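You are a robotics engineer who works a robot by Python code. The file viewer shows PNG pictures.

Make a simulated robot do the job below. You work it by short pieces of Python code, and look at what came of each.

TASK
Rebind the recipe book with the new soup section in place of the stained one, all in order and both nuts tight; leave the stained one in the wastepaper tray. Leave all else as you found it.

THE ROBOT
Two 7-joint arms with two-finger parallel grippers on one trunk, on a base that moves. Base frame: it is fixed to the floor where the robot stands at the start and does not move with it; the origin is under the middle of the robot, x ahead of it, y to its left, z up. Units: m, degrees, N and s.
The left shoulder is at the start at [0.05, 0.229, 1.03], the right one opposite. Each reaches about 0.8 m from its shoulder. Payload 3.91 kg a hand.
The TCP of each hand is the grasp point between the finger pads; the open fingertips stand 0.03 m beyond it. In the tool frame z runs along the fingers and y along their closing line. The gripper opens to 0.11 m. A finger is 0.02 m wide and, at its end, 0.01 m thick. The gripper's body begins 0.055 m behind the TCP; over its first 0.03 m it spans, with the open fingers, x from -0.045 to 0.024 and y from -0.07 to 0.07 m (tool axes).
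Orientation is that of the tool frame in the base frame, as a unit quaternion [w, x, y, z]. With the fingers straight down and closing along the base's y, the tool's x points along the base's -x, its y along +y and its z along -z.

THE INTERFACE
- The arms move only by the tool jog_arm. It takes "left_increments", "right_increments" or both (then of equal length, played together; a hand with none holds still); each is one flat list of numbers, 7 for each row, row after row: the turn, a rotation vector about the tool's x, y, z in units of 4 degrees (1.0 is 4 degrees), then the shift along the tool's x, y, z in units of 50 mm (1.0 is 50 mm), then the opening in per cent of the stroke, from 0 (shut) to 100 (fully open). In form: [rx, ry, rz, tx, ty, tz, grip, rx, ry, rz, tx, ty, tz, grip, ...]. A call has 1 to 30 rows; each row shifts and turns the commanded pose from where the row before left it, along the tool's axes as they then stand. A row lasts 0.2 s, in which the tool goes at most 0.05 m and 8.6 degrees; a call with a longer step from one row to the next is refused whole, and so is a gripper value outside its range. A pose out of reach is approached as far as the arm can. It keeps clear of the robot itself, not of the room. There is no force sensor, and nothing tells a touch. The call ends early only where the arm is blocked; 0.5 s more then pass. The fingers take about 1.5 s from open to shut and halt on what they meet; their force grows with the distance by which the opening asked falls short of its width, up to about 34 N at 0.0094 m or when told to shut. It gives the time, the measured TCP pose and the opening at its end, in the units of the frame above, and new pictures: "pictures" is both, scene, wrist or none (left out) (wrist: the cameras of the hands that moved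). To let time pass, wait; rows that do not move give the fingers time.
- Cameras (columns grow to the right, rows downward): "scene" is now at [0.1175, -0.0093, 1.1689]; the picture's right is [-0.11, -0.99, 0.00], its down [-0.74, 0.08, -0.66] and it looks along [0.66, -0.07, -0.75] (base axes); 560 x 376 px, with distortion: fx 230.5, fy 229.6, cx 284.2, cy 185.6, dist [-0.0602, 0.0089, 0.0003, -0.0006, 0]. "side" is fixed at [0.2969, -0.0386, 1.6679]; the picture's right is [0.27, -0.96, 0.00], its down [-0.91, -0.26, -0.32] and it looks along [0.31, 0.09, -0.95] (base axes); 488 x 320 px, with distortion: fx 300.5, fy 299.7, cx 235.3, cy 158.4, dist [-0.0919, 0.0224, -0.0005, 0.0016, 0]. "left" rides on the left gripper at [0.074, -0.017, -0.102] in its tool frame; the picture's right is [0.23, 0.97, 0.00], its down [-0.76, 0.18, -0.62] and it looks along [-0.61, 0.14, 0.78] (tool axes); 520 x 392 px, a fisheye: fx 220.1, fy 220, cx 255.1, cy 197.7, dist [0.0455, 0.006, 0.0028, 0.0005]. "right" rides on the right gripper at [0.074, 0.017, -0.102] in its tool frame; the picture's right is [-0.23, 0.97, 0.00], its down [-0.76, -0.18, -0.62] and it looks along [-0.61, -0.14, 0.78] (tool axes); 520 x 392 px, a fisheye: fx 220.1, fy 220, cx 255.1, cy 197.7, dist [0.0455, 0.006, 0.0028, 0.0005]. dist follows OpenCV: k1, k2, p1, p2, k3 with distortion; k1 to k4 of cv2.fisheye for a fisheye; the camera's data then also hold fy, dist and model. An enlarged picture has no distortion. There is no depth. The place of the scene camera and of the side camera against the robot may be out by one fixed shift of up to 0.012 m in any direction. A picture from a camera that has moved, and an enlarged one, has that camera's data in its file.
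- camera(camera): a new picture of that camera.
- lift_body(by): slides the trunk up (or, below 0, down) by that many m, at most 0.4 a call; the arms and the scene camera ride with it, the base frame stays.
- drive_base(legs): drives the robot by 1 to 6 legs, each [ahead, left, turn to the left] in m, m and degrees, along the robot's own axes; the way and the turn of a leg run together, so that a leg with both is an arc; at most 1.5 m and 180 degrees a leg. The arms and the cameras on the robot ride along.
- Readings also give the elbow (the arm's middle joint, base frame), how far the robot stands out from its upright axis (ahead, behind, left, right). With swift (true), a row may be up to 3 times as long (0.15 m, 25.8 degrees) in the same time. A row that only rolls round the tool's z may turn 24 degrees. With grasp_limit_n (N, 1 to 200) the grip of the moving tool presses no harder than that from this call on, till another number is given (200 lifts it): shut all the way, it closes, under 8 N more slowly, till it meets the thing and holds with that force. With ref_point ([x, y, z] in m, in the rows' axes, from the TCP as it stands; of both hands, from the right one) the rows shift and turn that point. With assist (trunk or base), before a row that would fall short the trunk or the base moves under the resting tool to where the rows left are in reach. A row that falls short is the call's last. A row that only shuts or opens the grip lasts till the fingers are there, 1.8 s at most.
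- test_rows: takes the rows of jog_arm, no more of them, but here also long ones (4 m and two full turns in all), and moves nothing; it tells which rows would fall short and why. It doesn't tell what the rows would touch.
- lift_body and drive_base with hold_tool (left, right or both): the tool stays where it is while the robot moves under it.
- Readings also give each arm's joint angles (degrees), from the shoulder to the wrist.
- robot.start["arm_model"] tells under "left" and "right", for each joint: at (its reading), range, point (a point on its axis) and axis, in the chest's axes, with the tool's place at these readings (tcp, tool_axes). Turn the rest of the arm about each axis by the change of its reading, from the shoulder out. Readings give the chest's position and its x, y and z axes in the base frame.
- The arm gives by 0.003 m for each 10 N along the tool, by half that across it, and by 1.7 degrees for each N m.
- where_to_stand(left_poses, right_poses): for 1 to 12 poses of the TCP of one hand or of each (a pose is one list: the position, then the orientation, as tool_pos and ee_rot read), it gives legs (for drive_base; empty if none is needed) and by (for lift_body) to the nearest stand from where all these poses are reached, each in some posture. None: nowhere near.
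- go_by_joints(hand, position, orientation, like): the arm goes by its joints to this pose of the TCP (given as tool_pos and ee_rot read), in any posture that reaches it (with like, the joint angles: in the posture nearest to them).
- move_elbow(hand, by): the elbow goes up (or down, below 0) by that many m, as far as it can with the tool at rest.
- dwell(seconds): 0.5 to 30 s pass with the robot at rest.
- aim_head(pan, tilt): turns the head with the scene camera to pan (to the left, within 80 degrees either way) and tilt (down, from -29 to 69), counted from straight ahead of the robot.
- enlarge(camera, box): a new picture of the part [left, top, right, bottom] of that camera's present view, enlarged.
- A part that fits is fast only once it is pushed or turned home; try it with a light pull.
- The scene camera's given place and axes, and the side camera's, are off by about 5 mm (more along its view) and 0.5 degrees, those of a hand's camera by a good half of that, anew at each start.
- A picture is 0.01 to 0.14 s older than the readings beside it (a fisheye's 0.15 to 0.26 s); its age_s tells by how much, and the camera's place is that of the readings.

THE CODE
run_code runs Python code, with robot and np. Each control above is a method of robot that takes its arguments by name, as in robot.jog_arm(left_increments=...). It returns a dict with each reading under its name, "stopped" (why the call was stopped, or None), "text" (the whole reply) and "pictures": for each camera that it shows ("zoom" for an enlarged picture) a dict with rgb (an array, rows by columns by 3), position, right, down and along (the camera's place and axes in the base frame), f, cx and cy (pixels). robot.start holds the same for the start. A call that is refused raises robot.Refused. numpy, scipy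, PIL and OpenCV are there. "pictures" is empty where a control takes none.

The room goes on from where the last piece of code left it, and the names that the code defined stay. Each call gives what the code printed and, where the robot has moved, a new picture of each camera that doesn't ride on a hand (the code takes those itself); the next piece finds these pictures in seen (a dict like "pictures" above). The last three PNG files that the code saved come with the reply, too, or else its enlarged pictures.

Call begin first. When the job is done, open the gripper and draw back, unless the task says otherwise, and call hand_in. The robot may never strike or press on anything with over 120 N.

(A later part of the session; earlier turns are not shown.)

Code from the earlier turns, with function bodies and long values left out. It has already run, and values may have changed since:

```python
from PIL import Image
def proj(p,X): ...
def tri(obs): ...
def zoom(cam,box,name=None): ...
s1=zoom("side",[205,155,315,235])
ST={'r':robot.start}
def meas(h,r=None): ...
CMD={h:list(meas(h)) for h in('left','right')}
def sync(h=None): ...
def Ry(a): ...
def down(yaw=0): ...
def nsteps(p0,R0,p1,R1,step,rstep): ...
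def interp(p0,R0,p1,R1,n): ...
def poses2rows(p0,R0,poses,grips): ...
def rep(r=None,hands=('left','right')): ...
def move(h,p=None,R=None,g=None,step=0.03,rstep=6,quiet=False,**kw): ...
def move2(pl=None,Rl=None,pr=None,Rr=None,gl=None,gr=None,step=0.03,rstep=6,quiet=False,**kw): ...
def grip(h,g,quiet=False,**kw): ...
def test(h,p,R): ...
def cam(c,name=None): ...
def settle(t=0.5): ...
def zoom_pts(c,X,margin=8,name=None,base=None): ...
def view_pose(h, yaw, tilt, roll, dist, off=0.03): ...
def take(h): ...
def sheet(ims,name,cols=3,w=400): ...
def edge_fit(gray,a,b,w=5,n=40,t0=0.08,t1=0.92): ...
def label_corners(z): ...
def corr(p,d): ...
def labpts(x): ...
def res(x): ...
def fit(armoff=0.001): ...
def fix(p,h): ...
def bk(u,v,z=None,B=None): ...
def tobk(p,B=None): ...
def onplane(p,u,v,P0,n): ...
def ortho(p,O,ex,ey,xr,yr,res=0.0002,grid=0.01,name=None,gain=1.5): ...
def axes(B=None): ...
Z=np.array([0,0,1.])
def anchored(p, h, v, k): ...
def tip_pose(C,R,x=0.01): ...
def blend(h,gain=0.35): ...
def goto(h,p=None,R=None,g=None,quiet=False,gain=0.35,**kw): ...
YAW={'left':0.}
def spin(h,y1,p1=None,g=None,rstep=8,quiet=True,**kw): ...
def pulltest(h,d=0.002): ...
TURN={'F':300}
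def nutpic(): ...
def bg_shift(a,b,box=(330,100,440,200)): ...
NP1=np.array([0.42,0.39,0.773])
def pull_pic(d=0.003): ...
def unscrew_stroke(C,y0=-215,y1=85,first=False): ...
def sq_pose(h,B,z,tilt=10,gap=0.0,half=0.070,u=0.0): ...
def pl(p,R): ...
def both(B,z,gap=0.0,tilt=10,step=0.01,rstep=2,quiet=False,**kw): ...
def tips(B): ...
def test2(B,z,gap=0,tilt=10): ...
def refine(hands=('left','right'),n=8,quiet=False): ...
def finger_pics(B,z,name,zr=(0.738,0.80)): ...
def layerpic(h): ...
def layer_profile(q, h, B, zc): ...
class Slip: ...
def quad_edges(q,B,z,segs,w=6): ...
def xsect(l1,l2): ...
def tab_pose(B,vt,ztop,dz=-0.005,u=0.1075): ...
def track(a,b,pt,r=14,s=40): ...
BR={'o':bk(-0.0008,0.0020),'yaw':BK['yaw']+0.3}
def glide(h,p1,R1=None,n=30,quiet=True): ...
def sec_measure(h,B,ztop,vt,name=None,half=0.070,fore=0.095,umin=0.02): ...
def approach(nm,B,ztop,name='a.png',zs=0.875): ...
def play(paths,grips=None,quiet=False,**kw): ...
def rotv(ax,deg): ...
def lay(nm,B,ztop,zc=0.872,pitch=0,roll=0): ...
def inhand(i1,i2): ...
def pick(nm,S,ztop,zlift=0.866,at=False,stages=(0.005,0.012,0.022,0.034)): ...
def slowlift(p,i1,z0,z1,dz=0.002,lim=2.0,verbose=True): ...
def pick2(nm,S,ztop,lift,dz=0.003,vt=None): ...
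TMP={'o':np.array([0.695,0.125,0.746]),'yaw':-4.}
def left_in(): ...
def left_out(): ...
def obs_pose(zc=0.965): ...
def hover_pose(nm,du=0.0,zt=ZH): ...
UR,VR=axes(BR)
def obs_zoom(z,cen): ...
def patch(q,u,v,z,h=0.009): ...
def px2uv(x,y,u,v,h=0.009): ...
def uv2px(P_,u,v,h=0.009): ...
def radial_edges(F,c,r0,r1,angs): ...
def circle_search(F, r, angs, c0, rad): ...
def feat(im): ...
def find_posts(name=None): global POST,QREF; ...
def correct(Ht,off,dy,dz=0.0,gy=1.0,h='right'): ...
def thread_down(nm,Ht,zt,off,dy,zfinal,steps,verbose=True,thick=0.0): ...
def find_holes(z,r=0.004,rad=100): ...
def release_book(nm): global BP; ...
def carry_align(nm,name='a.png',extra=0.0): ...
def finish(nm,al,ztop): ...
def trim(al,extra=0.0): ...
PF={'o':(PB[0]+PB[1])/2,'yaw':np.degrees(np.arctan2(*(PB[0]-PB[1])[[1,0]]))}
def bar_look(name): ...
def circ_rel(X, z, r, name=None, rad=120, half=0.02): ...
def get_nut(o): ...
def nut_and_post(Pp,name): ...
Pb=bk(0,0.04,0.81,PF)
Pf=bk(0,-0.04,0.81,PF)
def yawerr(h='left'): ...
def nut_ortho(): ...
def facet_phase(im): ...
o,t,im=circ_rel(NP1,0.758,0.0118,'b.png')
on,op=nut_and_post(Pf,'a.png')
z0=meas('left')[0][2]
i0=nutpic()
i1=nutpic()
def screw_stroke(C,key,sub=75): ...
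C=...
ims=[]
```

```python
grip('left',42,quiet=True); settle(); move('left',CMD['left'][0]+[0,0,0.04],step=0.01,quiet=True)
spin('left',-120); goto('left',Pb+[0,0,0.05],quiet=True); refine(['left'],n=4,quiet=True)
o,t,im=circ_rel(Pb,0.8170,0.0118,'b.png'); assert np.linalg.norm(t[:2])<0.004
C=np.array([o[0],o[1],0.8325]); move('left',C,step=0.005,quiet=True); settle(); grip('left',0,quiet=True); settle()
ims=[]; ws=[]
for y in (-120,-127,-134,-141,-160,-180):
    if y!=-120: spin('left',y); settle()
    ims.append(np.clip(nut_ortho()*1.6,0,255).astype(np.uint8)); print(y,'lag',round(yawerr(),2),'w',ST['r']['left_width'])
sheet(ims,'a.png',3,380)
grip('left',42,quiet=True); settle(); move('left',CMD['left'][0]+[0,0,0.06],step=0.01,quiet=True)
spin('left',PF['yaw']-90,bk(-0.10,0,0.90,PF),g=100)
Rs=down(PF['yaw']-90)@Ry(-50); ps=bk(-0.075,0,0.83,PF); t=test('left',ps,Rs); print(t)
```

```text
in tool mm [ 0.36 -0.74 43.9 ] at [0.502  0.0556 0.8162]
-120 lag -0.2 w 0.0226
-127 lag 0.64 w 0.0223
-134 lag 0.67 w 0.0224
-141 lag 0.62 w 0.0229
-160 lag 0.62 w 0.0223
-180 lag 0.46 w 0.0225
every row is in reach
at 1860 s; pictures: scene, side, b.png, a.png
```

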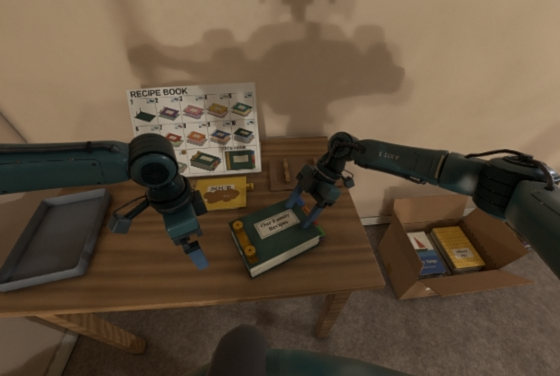

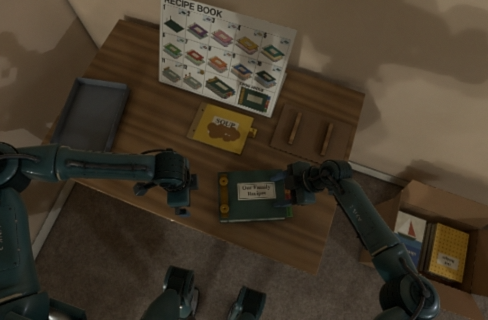

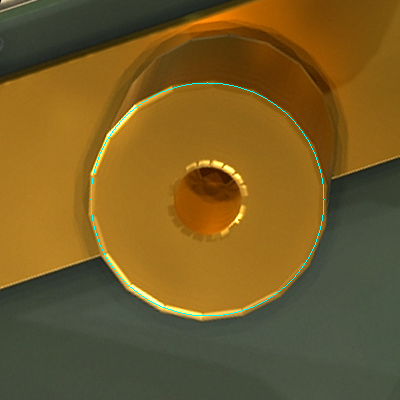

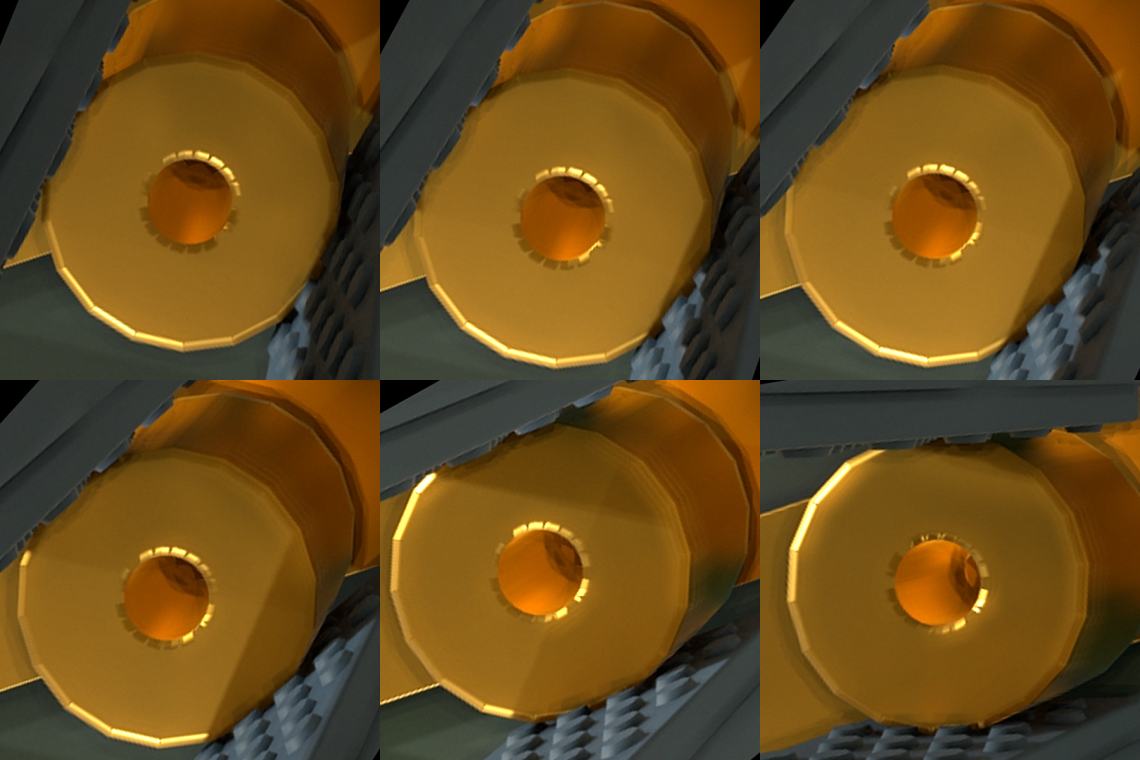

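```python
move('right',CMD['right'][0]+[0,0,0.02],step=0.005,quiet=True); goto('right',CMD['right'][0]+[0,-0.03,0.06],g=100,quiet=True)
goto('left',ps+[0,0,0.03],Rs,quiet=True); goto('left',ps,Rs)
b=cam('left'); UP,VP=axes(PF)
q=fix(zoom_pts('left',[bk(-0.015,v,z,PF) for v in(-0.08,0.08) for z in(0.735,0.825)],2,'c.png',base=b),'left')
ims=[]
for v in(0.04,-0.04):
    qq=fix(zoom_pts('left',[bk(0,v+a,z,PF) for a in(-0.022,0.022) for z in(0.785,0.825)],1,base=b),'left')
    ims.append(ortho(qq,bk(-0.011,0,0,PF),-VP,Z,(-v-0.02,-v+0.02),(0.785,0.825),0.00008,grid=0.005))
Image.fromarray(np.hstack(ims)).save('a.png')
ortho(q,bk(-0.015,0,0,PF),-VP,Z,(-0.085,0.085),(0.733,0.825),0.00016,grid=0.01,name='b.png');
```

```text
left pos [0.44   0.1117 0.8298] err_mm [-0.4 -1.1 -0.2] rerr [-0.01 -0.23 -0.19] w 0.1101 j [69.3, 54.7, -104.3, 109.7, 90.3, -17.4, -29.1]
  t 1868.6 stopped None chest [0.0164, 0.0099, 1.1559]
at 1869 s; pictures: scene, side, c.png, a.png, b.png
```

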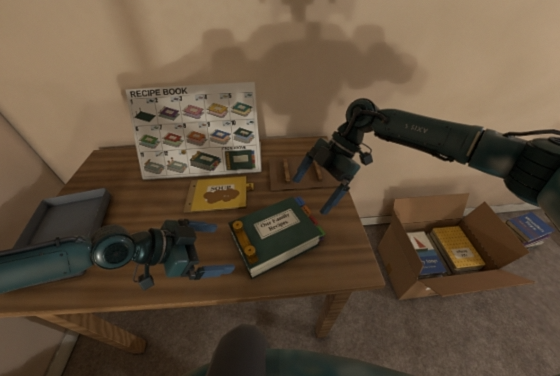

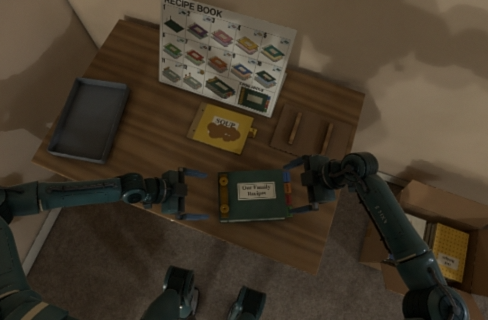

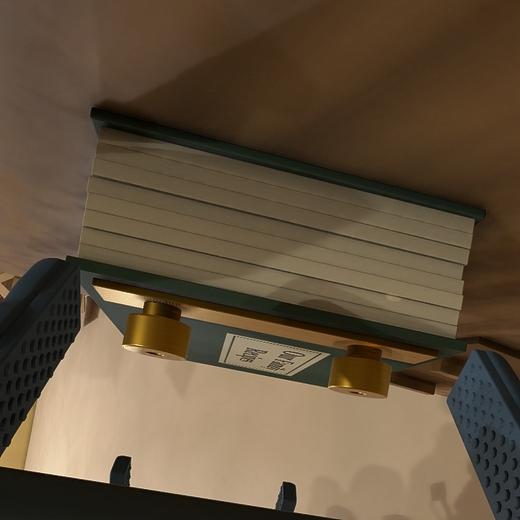

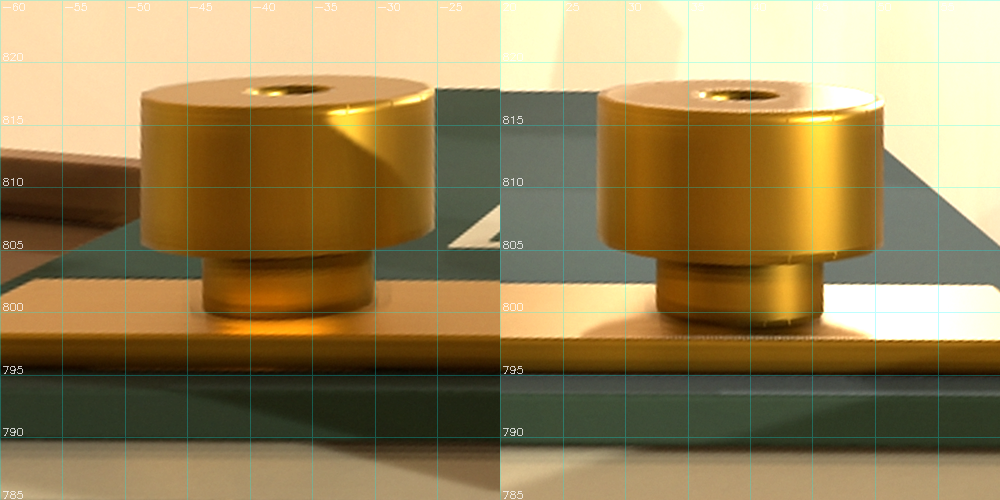

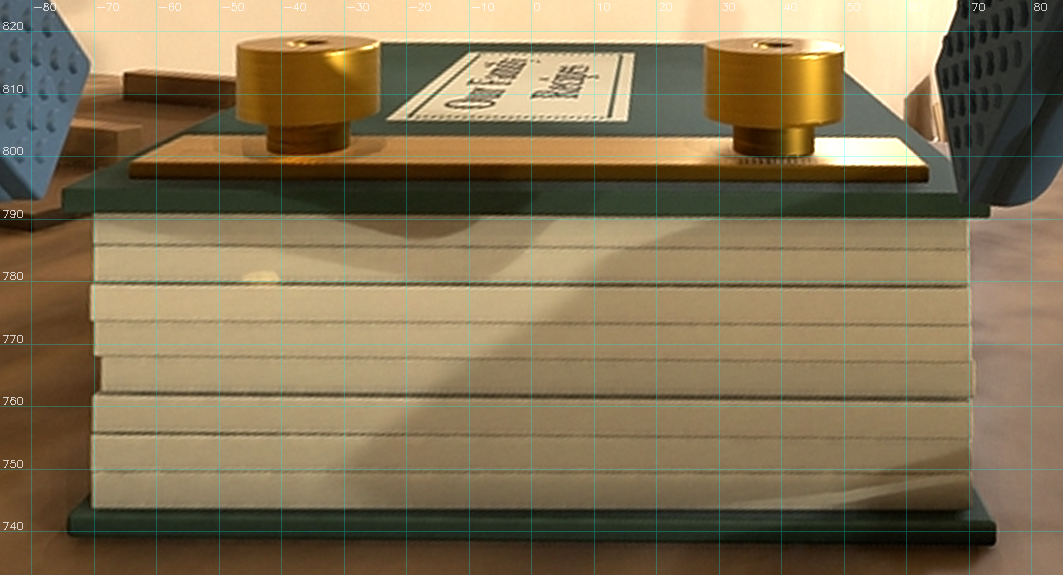

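```python
goto('left',ps+[0,0,0.08],Rs,quiet=True); goto('left',[0.45,0.25,0.93],down(-71),quiet=True); YAW['left']=-71
spin('left',-180,[0.47,0.50,0.93]); goto('left',[0.49,0.55,0.93],quiet=True)
t1=fix(cam('left'),'left'); t1z=fix(zoom('left',[110,0,400,240]),'left')
goto('left',[0.52,0.44,0.93],quiet=True)
t2=fix(cam('left'),'left')
ims=[ortho(t,[0,0,0.78],[0,-1,0],[1,0,0],(-0.74,-0.40),(0.40,0.80),0.0007,grid=0.02,gain=1.8) for t in(t1,t2)]
Image.fromarray(np.hstack(ims)).save('a.png'); print(t1['position'],t2['position'])
```

```text
STOPPED/SHORT clock: 1879.5
left_tool_pos: [0.4736, 0.5113, 0.9298]
left_ee_rot: [0.0, 1.0, 0.001, -0.003]
left_width: 0.1101
left_joint angles: [89.7, 73.1, -97.1, 80.2, 91.2, -83.0, -172.7]
left_elbow: [0.1788, 0.53, 1.1572]
left hand out of reach, approached as far as the arm can: row 1 (row 1: joint 7 at its end (1 is at the shoulder); short by 0.015 m and 0.0 degrees)
right_tool_pos: [0.5189, -0.141, 0.9007]
right_ee_rot: [-0.173, 0.779, -0.552, -0.243]
right_width: 0.1097
right_joint angles: [73.6, 40.8, -82.9, 78.2, -67.1, 74.8, 101.3]
right_elbow: [0.3026, -0.408, 1.0941]
left joints allow a turn about the tool's z of: [0.0, -340.0]
trunk travel left (down, up): [-0.386, 0.117]
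robot x, y, heading: [0.0176, 0.0125, 0.0]
stands out: [0.589, 0.295, 0.575, 0.482]
chest position: [0.0176, 0.0095, 1.1598]
chest axes: [[1.0, -0.0019, -0.0001], [0.0019, 1.0, 0.0], [0.0001, 0.0, 1.0]]
head pan, tilt: [-9.9, 45.0]
Traceback (most recent call last):
  File "code98", line 3, in <module>
    spin('left',-180,[0.47,0.50,0.93]); goto('left',[0.49,0.55,0.93],quiet=True)
                                        ~~~~^^^^^^^^^^^^^^^^^^^^^^^^^^^^^^^^^^^^
  File "code19", line 7, in goto
    move(h,p,R,g,quiet=True,**kw); settle()
    ~~~~^^^^^^^^^^^^^^^^^^^^^^^^^
  File "code6", line 58, in move
    return play({h:interp(p0,R0,p1,R1,n)},{h:GR[h] if g is None else g},quiet=quiet,**kw)
  File "code57", line 17, in play
    raise RuntimeError('stopped')
RuntimeError: stopped
at 1880 s; pictures: scene, side
```

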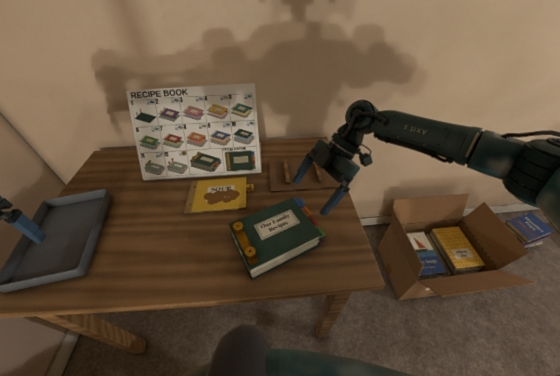

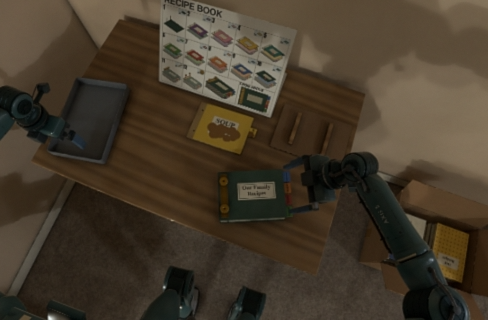

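```python
YAW['left']=-179.9; move('left',R=down(-175),quiet=True); YAW['left']=-175
spin('left',-5,[0.50,0.52,0.93]); goto('left',[0.58,0.52,0.93],quiet=True)
t1=fix(cam('left'),'left')
goto('left',[0.60,0.40,0.93],quiet=True)
t2=fix(cam('left','b.png'),'left')
ims=[ortho(t,[0,0,0.78],[0,-1,0],[1,0,0],(-0.74,-0.40),(0.40,0.80),0.0007,grid=0.02,gain=1.8) for t in(t1,t2)]
Image.fromarray(np.hstack(ims)).save('a.png'); print(t1['position'],t2['position']); rep(hands=['left'])
```

```text
[0.507  0.5105 1.0322] [0.5258 0.3889 1.0311]
left pos [0.5999 0.3998 0.9288] err_mm [-0.1 -0.2 -1.2] rerr [ 0.11 -0.12 -0.04] w 0.1101 j [88.2, 44.4, -95.0, 56.0, 92.4, -84.0, 6.7]
  t 1891.6 stopped None chest [0.0173, 0.0102, 1.1606]
at 1892 s; pictures: scene, side, b.png, a.png
```

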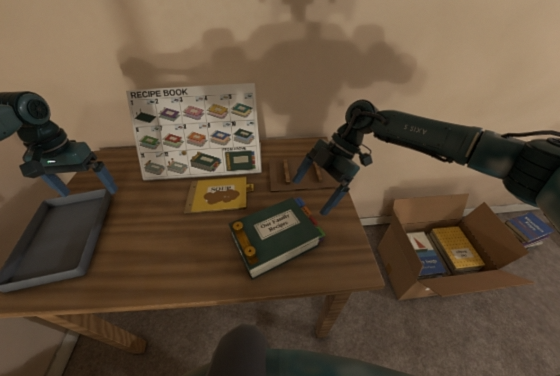

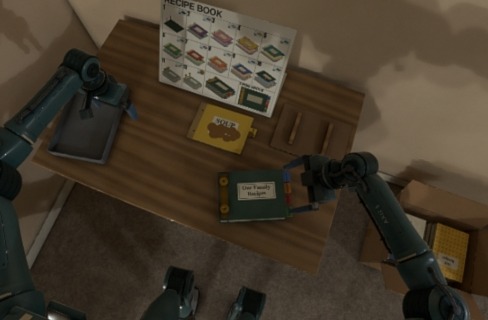

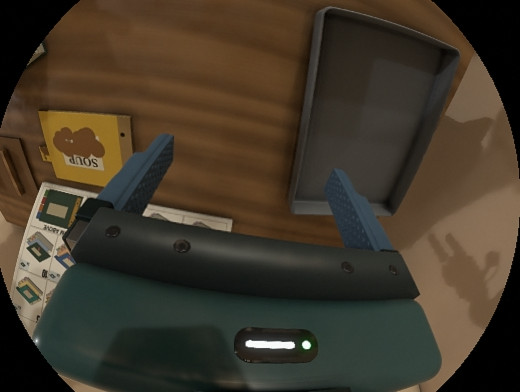

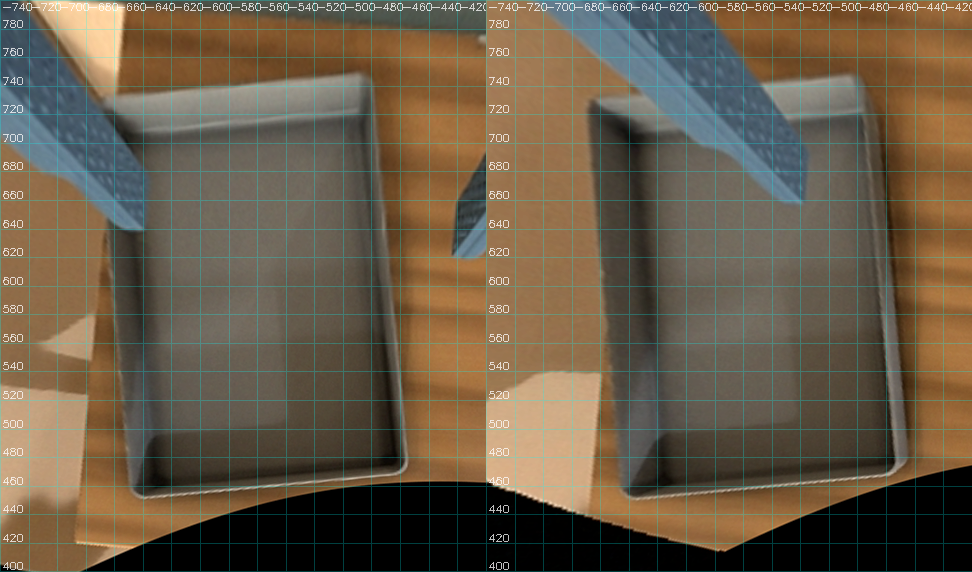

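```python
goto('right',[0.42,-0.26,0.97],down(-251),quiet=True); YAW['right']=-251
spin('left',86,[0.50,0.12,0.95],g=36); settle()
r=robot.drive_base(legs=[[0.135,0.05,0]]); print(r['stopped'],r['robot x, y, heading']); r=robot.lift_body(by=-0.05); settle(1); sync(); refine(['left'],n=6)
def tab_pose_L(B,vt,ztop,dz,u=0.1085): return bk(u,vt,ztop+dz+0.03,B),down(B['yaw']+90)
pS,RS=tab_pose_L(TMP,0.017,0.746,-0.0058)
print(test('left',pS+[0,0,0.025],RS))
goto('left',pS+[0,0,0.07],RS,quiet=True); goto('left',pS+[0,0,0.025],RS,quiet=True); refine(['left'],n=4)
q=fix(zoom_pts('left',[bk(a,b_,0.746,TMP) for a in(0.04,0.13) for b_ in(-0.078,0.078)],2),'left')
ortho(q,bk(0,0,0.7455,TMP),*axes(TMP),(0.04,0.13),(-0.08,0.08),0.00018,grid=0.005,name='a.png'); print(tobk(meas('left')[0],TMP)); rep(hands=['left'])
```

```text
None [0.149, 0.0564, -0.1]
left offset mm [-0.47 -0.53  0.75] deg [ 0.01  0.16 -0.  ] sd [0.83 0.38 0.58] [0.11 0.15 0.06]
every row is in reach
left offset mm [ 0.43 -0.77 -0.59] deg [-0.06 -0.07 -0.  ] sd [0.38 0.75 0.54] [0.07 0.12 0.04]
[0.1086 0.0161 0.7962]
left pos [0.7035 0.0155 0.7962] err_mm [-1.2 -0.   1. ] rerr [-0.09 -0.13  0.02] w 0.0397 j [80.3, -6.4, -98.2, 44.0, 88.1, -77.9, 137.5]
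  t 1919.5 stopped None chest [0.1532, 0.0613, 1.1022]
at 1919 s; pictures: scene, side, a.png
```

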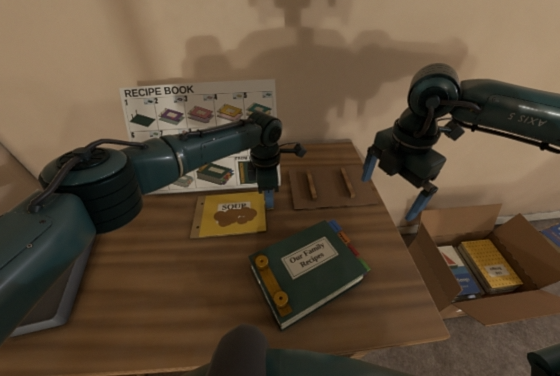

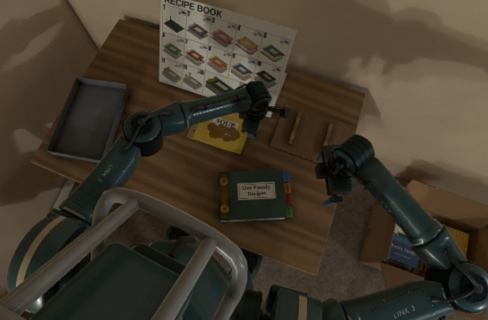

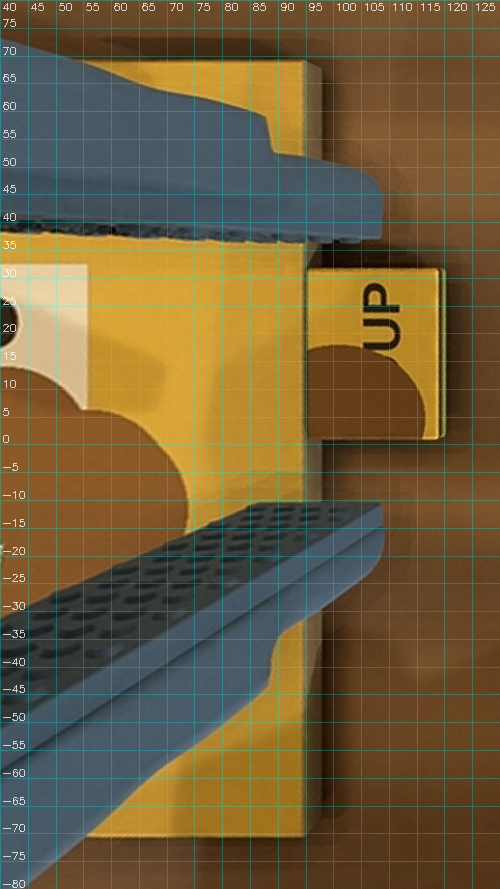

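```python
pS=pS+0.0003*axes(TMP)[1]
move('left',pS+[0,0,0.008],quiet=True); move('left',pS-[0,0,0.0005],step=0.002,quiet=True); settle()
grip('left',0,quiet=True); settle(); rep(hands=['left']); assert 0.028<ST['r']['left_width']<0.032
SBX=[170,130,330,240]; i1=zoom('left',SBX)['rgb']
move('left',pS+[0,0,0.008],step=0.001,quiet=True); move('left',pS+[0,0,0.025],step=0.002,quiet=True); settle(); i2=zoom('left',SBX)['rgb']
print(ST['r']['left_width']); assert ST['r']['left_width']>0.028
TR={'o':np.array([0.600,0.583,0.744])+0.018*np.array([np.cos(np.radians(5.1)),np.sin(np.radians(5.1)),0]),'yaw':-84.9}
pT,RT=tab_pose_L(TR,0.017,0.750,-0.0058); print(pT)
glide('left',[0.68,0.03,0.855],n=14)
glide('left',[0.53,0.30,0.855],down(66))
print(test('left',[pT[0],pT[1],0.855],RT))
glide('left',[pT[0],pT[1],0.855],RT,quiet=False)
i3=zoom('left',SBX)['rgb']; sheet([i1,i2,i3],'a.png',3,400)
zoom('side',[30,60,150,180],'b.png'); cam('left','c.png');
```

```text
left pos [0.7043 0.0165 0.7705] err_mm [-0.4  0.9  0.8] rerr [0.09 0.19 0.02] w 0.0303 j [77.4, -8.2, -98.4, 39.5, 87.1, -76.3, 135.2]
  t 1922.8 stopped None chest [0.1532, 0.0612, 1.1022]
0.0303
[0.5114 0.558  0.7742]
every row is in reach
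left pos [0.5108 0.5574 0.8548] err_mm [-0.6 -0.6 -0.2] rerr [0.23 0.01 0.29] w 0.0303 j [87.7, 91.4, -98.3, 103.0, 87.4, -79.6, 17.4]
  t 1944.6 stopped None chest [0.1521, 0.06, 1.1039]
at 1945 s; pictures: scene, side, a.png, b.png, c.png
```

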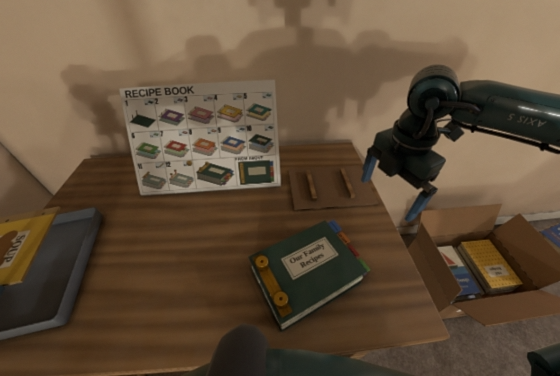

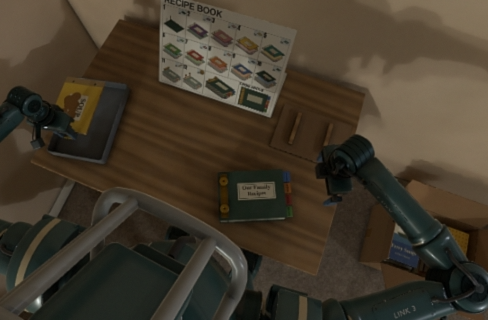

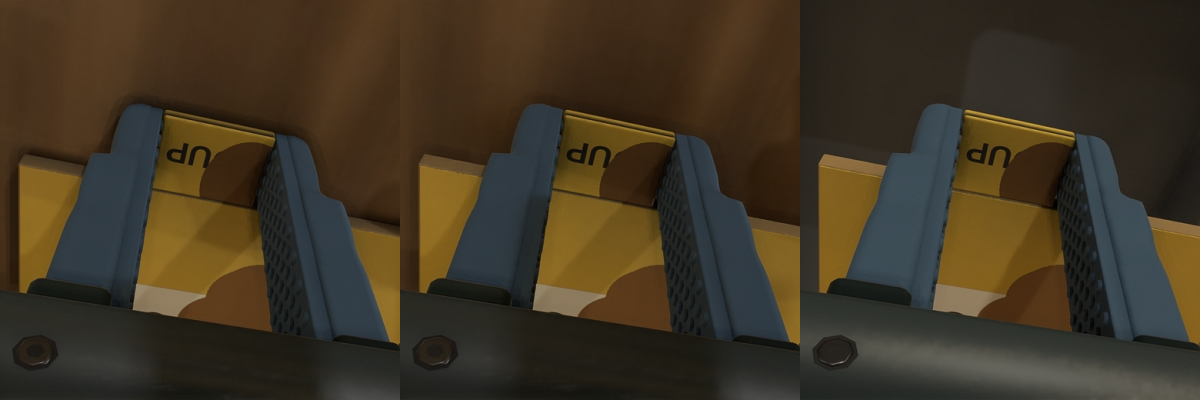

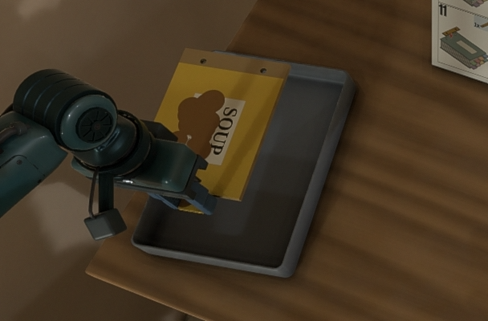

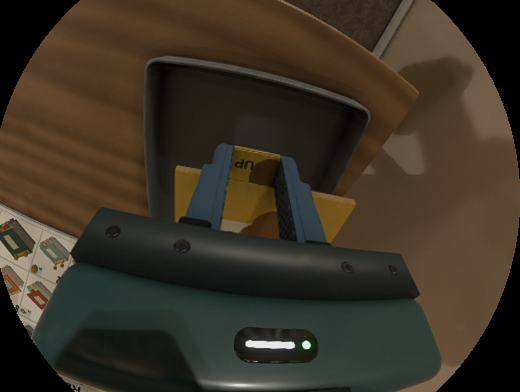

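```python
glide('left',[pT[0],pT[1],0.812],n=10)
z=zoom('side',[35,65,145,175],'b.png'); c=fix(cam('left','c.png'),'left')
ortho(z,[0,0,0.781],[0,-1,0],[1,0,0],(-0.74,-0.40),(0.40,0.80),0.0006,grid=0.02,gain=1.8,name='a.png');
```

```text
at 1947 s; pictures: scene, side, b.png, c.png, a.png
```

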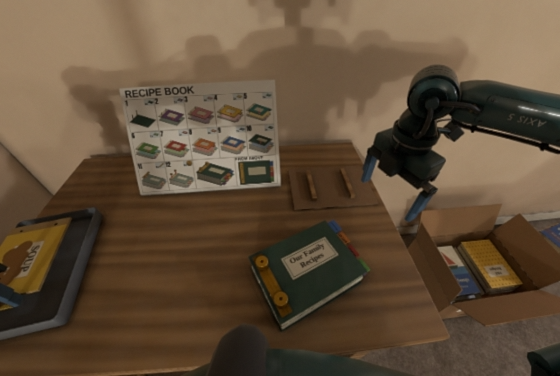

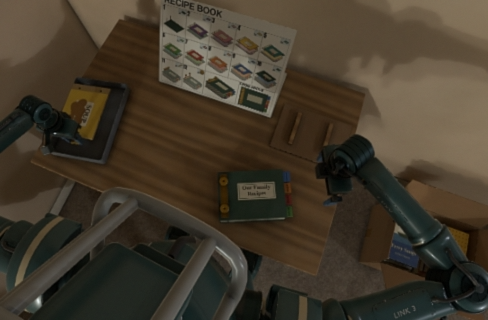

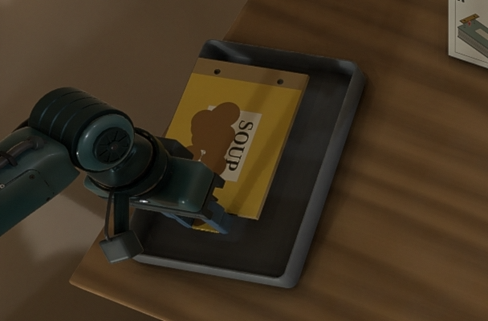

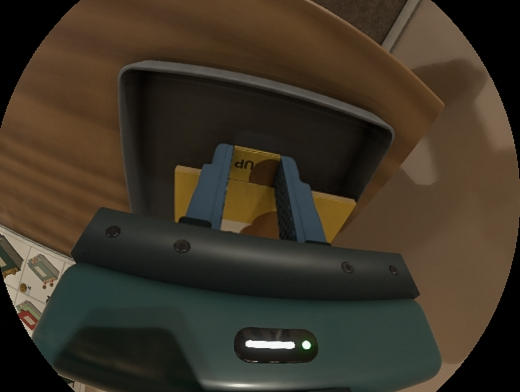

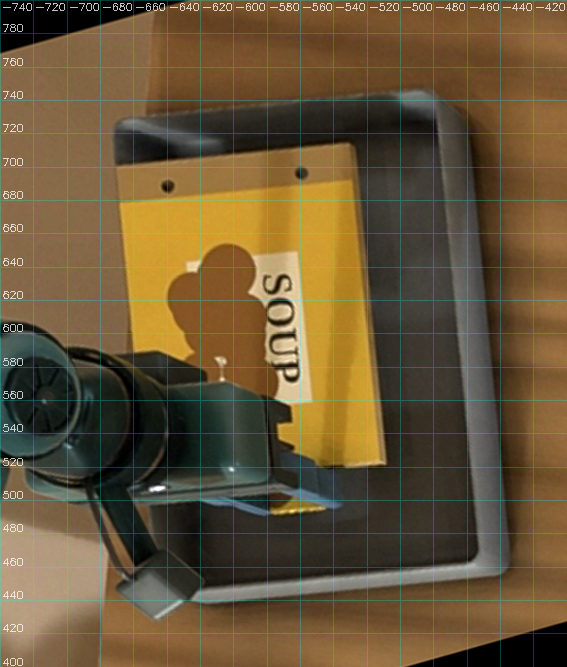

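```python
zs=fix(zoom('left',[100,40,410,240]),'left')
ims=[ortho(zs,[0,0,zz],[0,-1,0],[1,0,0],(-0.70,-0.44),(0.42,0.62),0.0005,grid=0.02,gain=1.8) for zz in(0.7878,0.775)]
Image.fromarray(np.hstack(ims)).save('a.png'); print(zs['position'])
def back(t,x,y,z): return proj(t,[x,y,z])[0]
for nm,a,b_ in (('near-left',(0.451,0.668),(0.450,0.665)),('near-right',(0.468,0.474),(0.467,0.472)),('far-right',(0.749,0.501),(0.748,0.497))):
    print(nm,tri([(t1,*back(t1,*a,0.78)),(t2,*back(t2,*b_,0.78))]))
```

```text
[0.4391 0.5338 0.9138]
near-left (array([0.4489, 0.6717, 0.7739]), [0.0007, 0.0007])
near-right (array([0.4668, 0.4733, 0.7762]), [0.0006, 0.0006])
far-right (array([0.7558, 0.5006, 0.7721]), [0.0006, 0.0006])
at 1947 s; pictures: a.png
```

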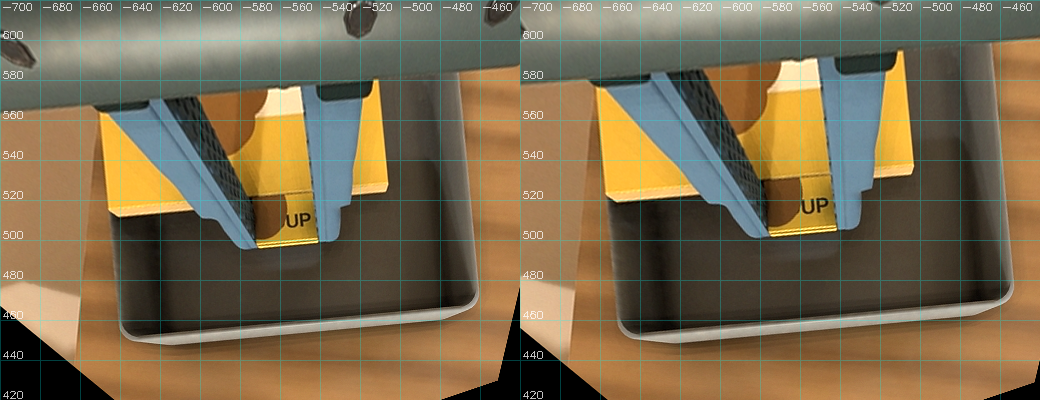

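```python
pT=pT+[0,-0.019,0]
glide('left',[pT[0],pT[1],0.812],n=8); glide('left',[pT[0],pT[1],0.782],n=14)
for i in range(8):
    move('left',CMD['left'][0]-[0,0,0.0015],step=0.0015,quiet=True); settle(); e=meas('left')[0][2]-CMD['left'][0][2]; print(round(CMD['left'][0][2],4),meas('left')[0][2],ST['r']['left_width'])
    if e>0.0018: break
move('left',CMD['left'][0]+[0,0,0.002],quiet=True); grip('left',40,quiet=True); settle()
move('left',CMD['left'][0]+[0,0,0.03],step=0.005,quiet=True); goto('left',[0.50,0.40,0.95],g=100,quiet=True)
zoom('side',[35,65,145,175],'a.png'); cam('left','b.png');
```

```text
0.7805 0.781 0.0303
0.779 0.7803 0.0303
0.7775 0.7774 0.0303
0.776 0.7767 0.0303
0.7745 0.7759 0.0303
0.773 0.7738 0.0303
0.7715 0.7737 0.0303
at 1966 s; pictures: scene, side, a.png, b.png
```

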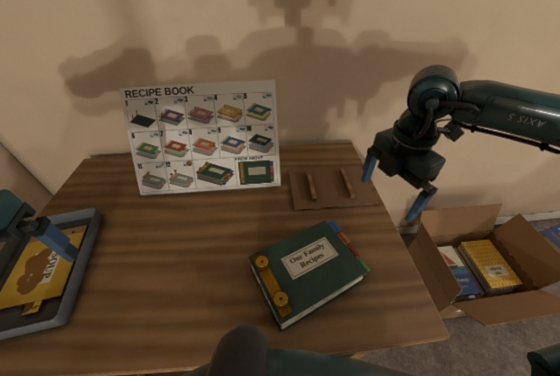

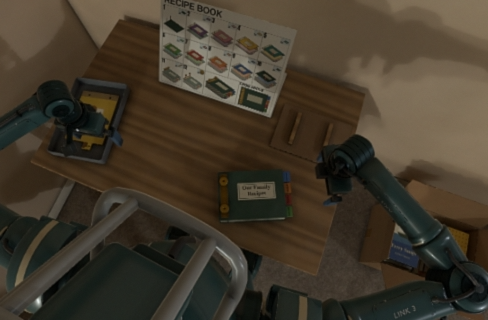

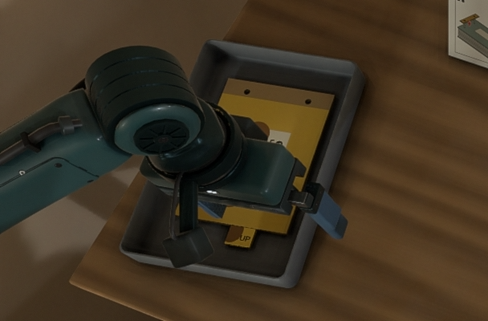

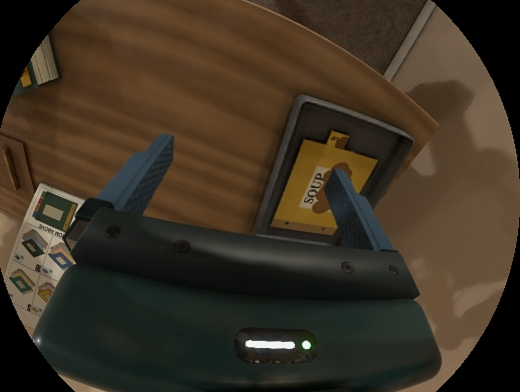

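```python
goto('left',[0.50,0.28,0.98],quiet=True)
r=robot.drive_base(legs=[[-0.15,-0.055,0]]); print(r['stopped'],r['robot x, y, heading']); robot.lift_body(by=0.04); settle(1); sync()
Rt=down(BR['yaw']+90)@Ry(-40)
goto('right',bk(0.17,0,0.88,BR),Rt,quiet=True); goto('right',bk(0.165,0,0.805,BR),Rt,quiet=True)
q=fix(zoom_pts('right',[bk(0.11,v,z,BR) for v in(-0.08,0.08) for z in(0.735,0.80)],5),'right')
ortho(q,bk(0.11,0,0,BR),VR,Z,(-0.085,0.085),(0.735,0.81),0.00016,grid=0,gain=1.8,name='a.png')
goto('right',bk(0.17,0,0.90,BR),Rt,quiet=True); goto('right',[0.38,-0.30,1.0],down(-251),quiet=True)
s=cam('side'); s0=robot.start['pictures']['side']
Image.fromarray(np.hstack([s0['rgb'],s['rgb']])).save('b.png')
z=zoom('side',[205,155,315,235]); Image.fromarray(np.hstack([s1['rgb'],z['rgb']])).save('c.png'); rep()
```

```text
None [-0.0005, 0.0038, -0.2]
left pos [0.3472 0.2236 1.0206] err_mm [ 0.2 -1.7 -0.2] rerr [0. 0. 0.] w 0.11 j [97.3, 60.9, -85.6, 128.2, 99.6, -96.4, 73.4]
right pos [ 0.3796 -0.3013  1.0009] err_mm [-0.4 -1.3  0.9] rerr [ 0.19 -0.13 -0.2 ] w 0.1097 j [91.2, 70.9, -83.7, 119.5, -85.8, 96.1, 119.6]
  t 1984.5 stopped None chest [0.0008, 0.0051, 1.1513]
at 1985 s; pictures: scene, side, a.png, b.png, c.png
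```

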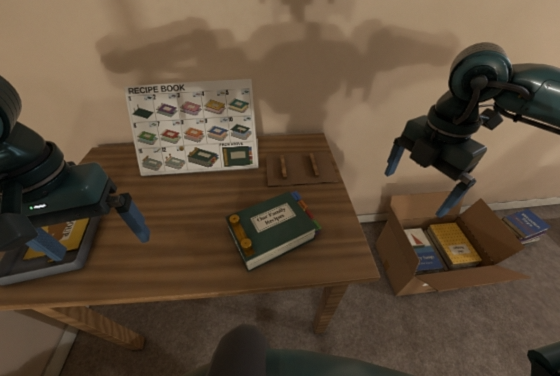

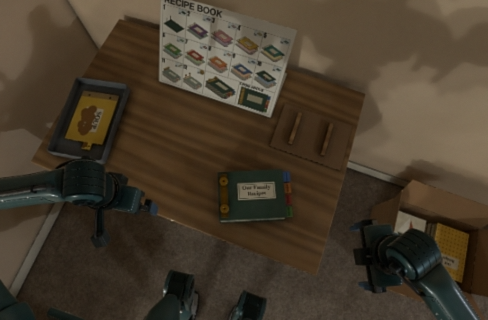

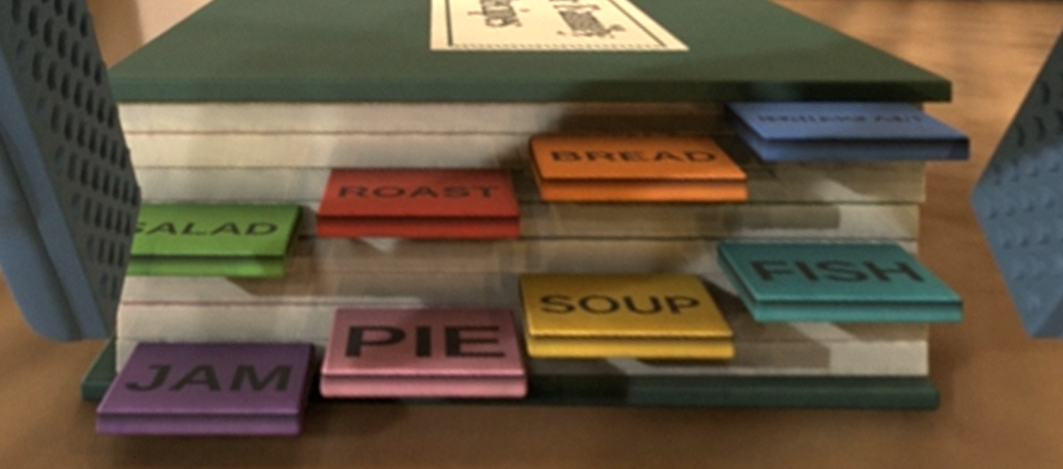

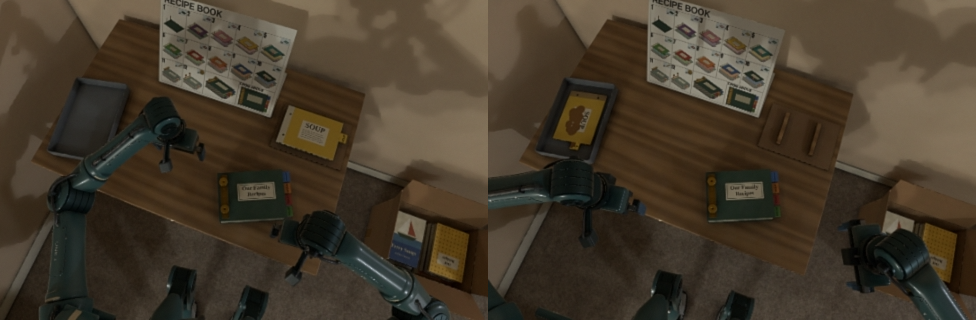

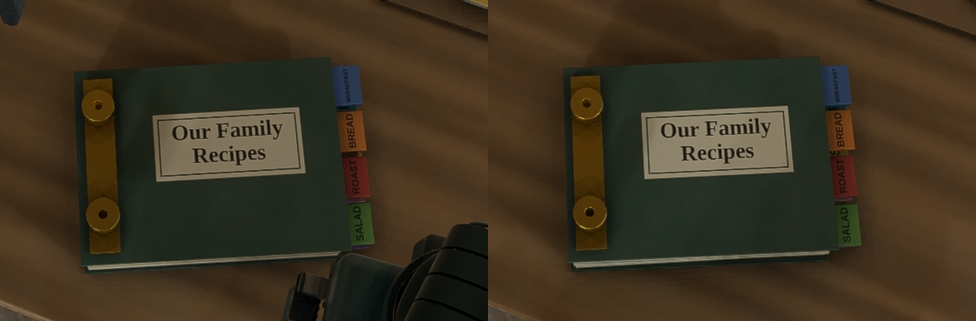

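Request:
hand_in()

```text
Handed in.
```

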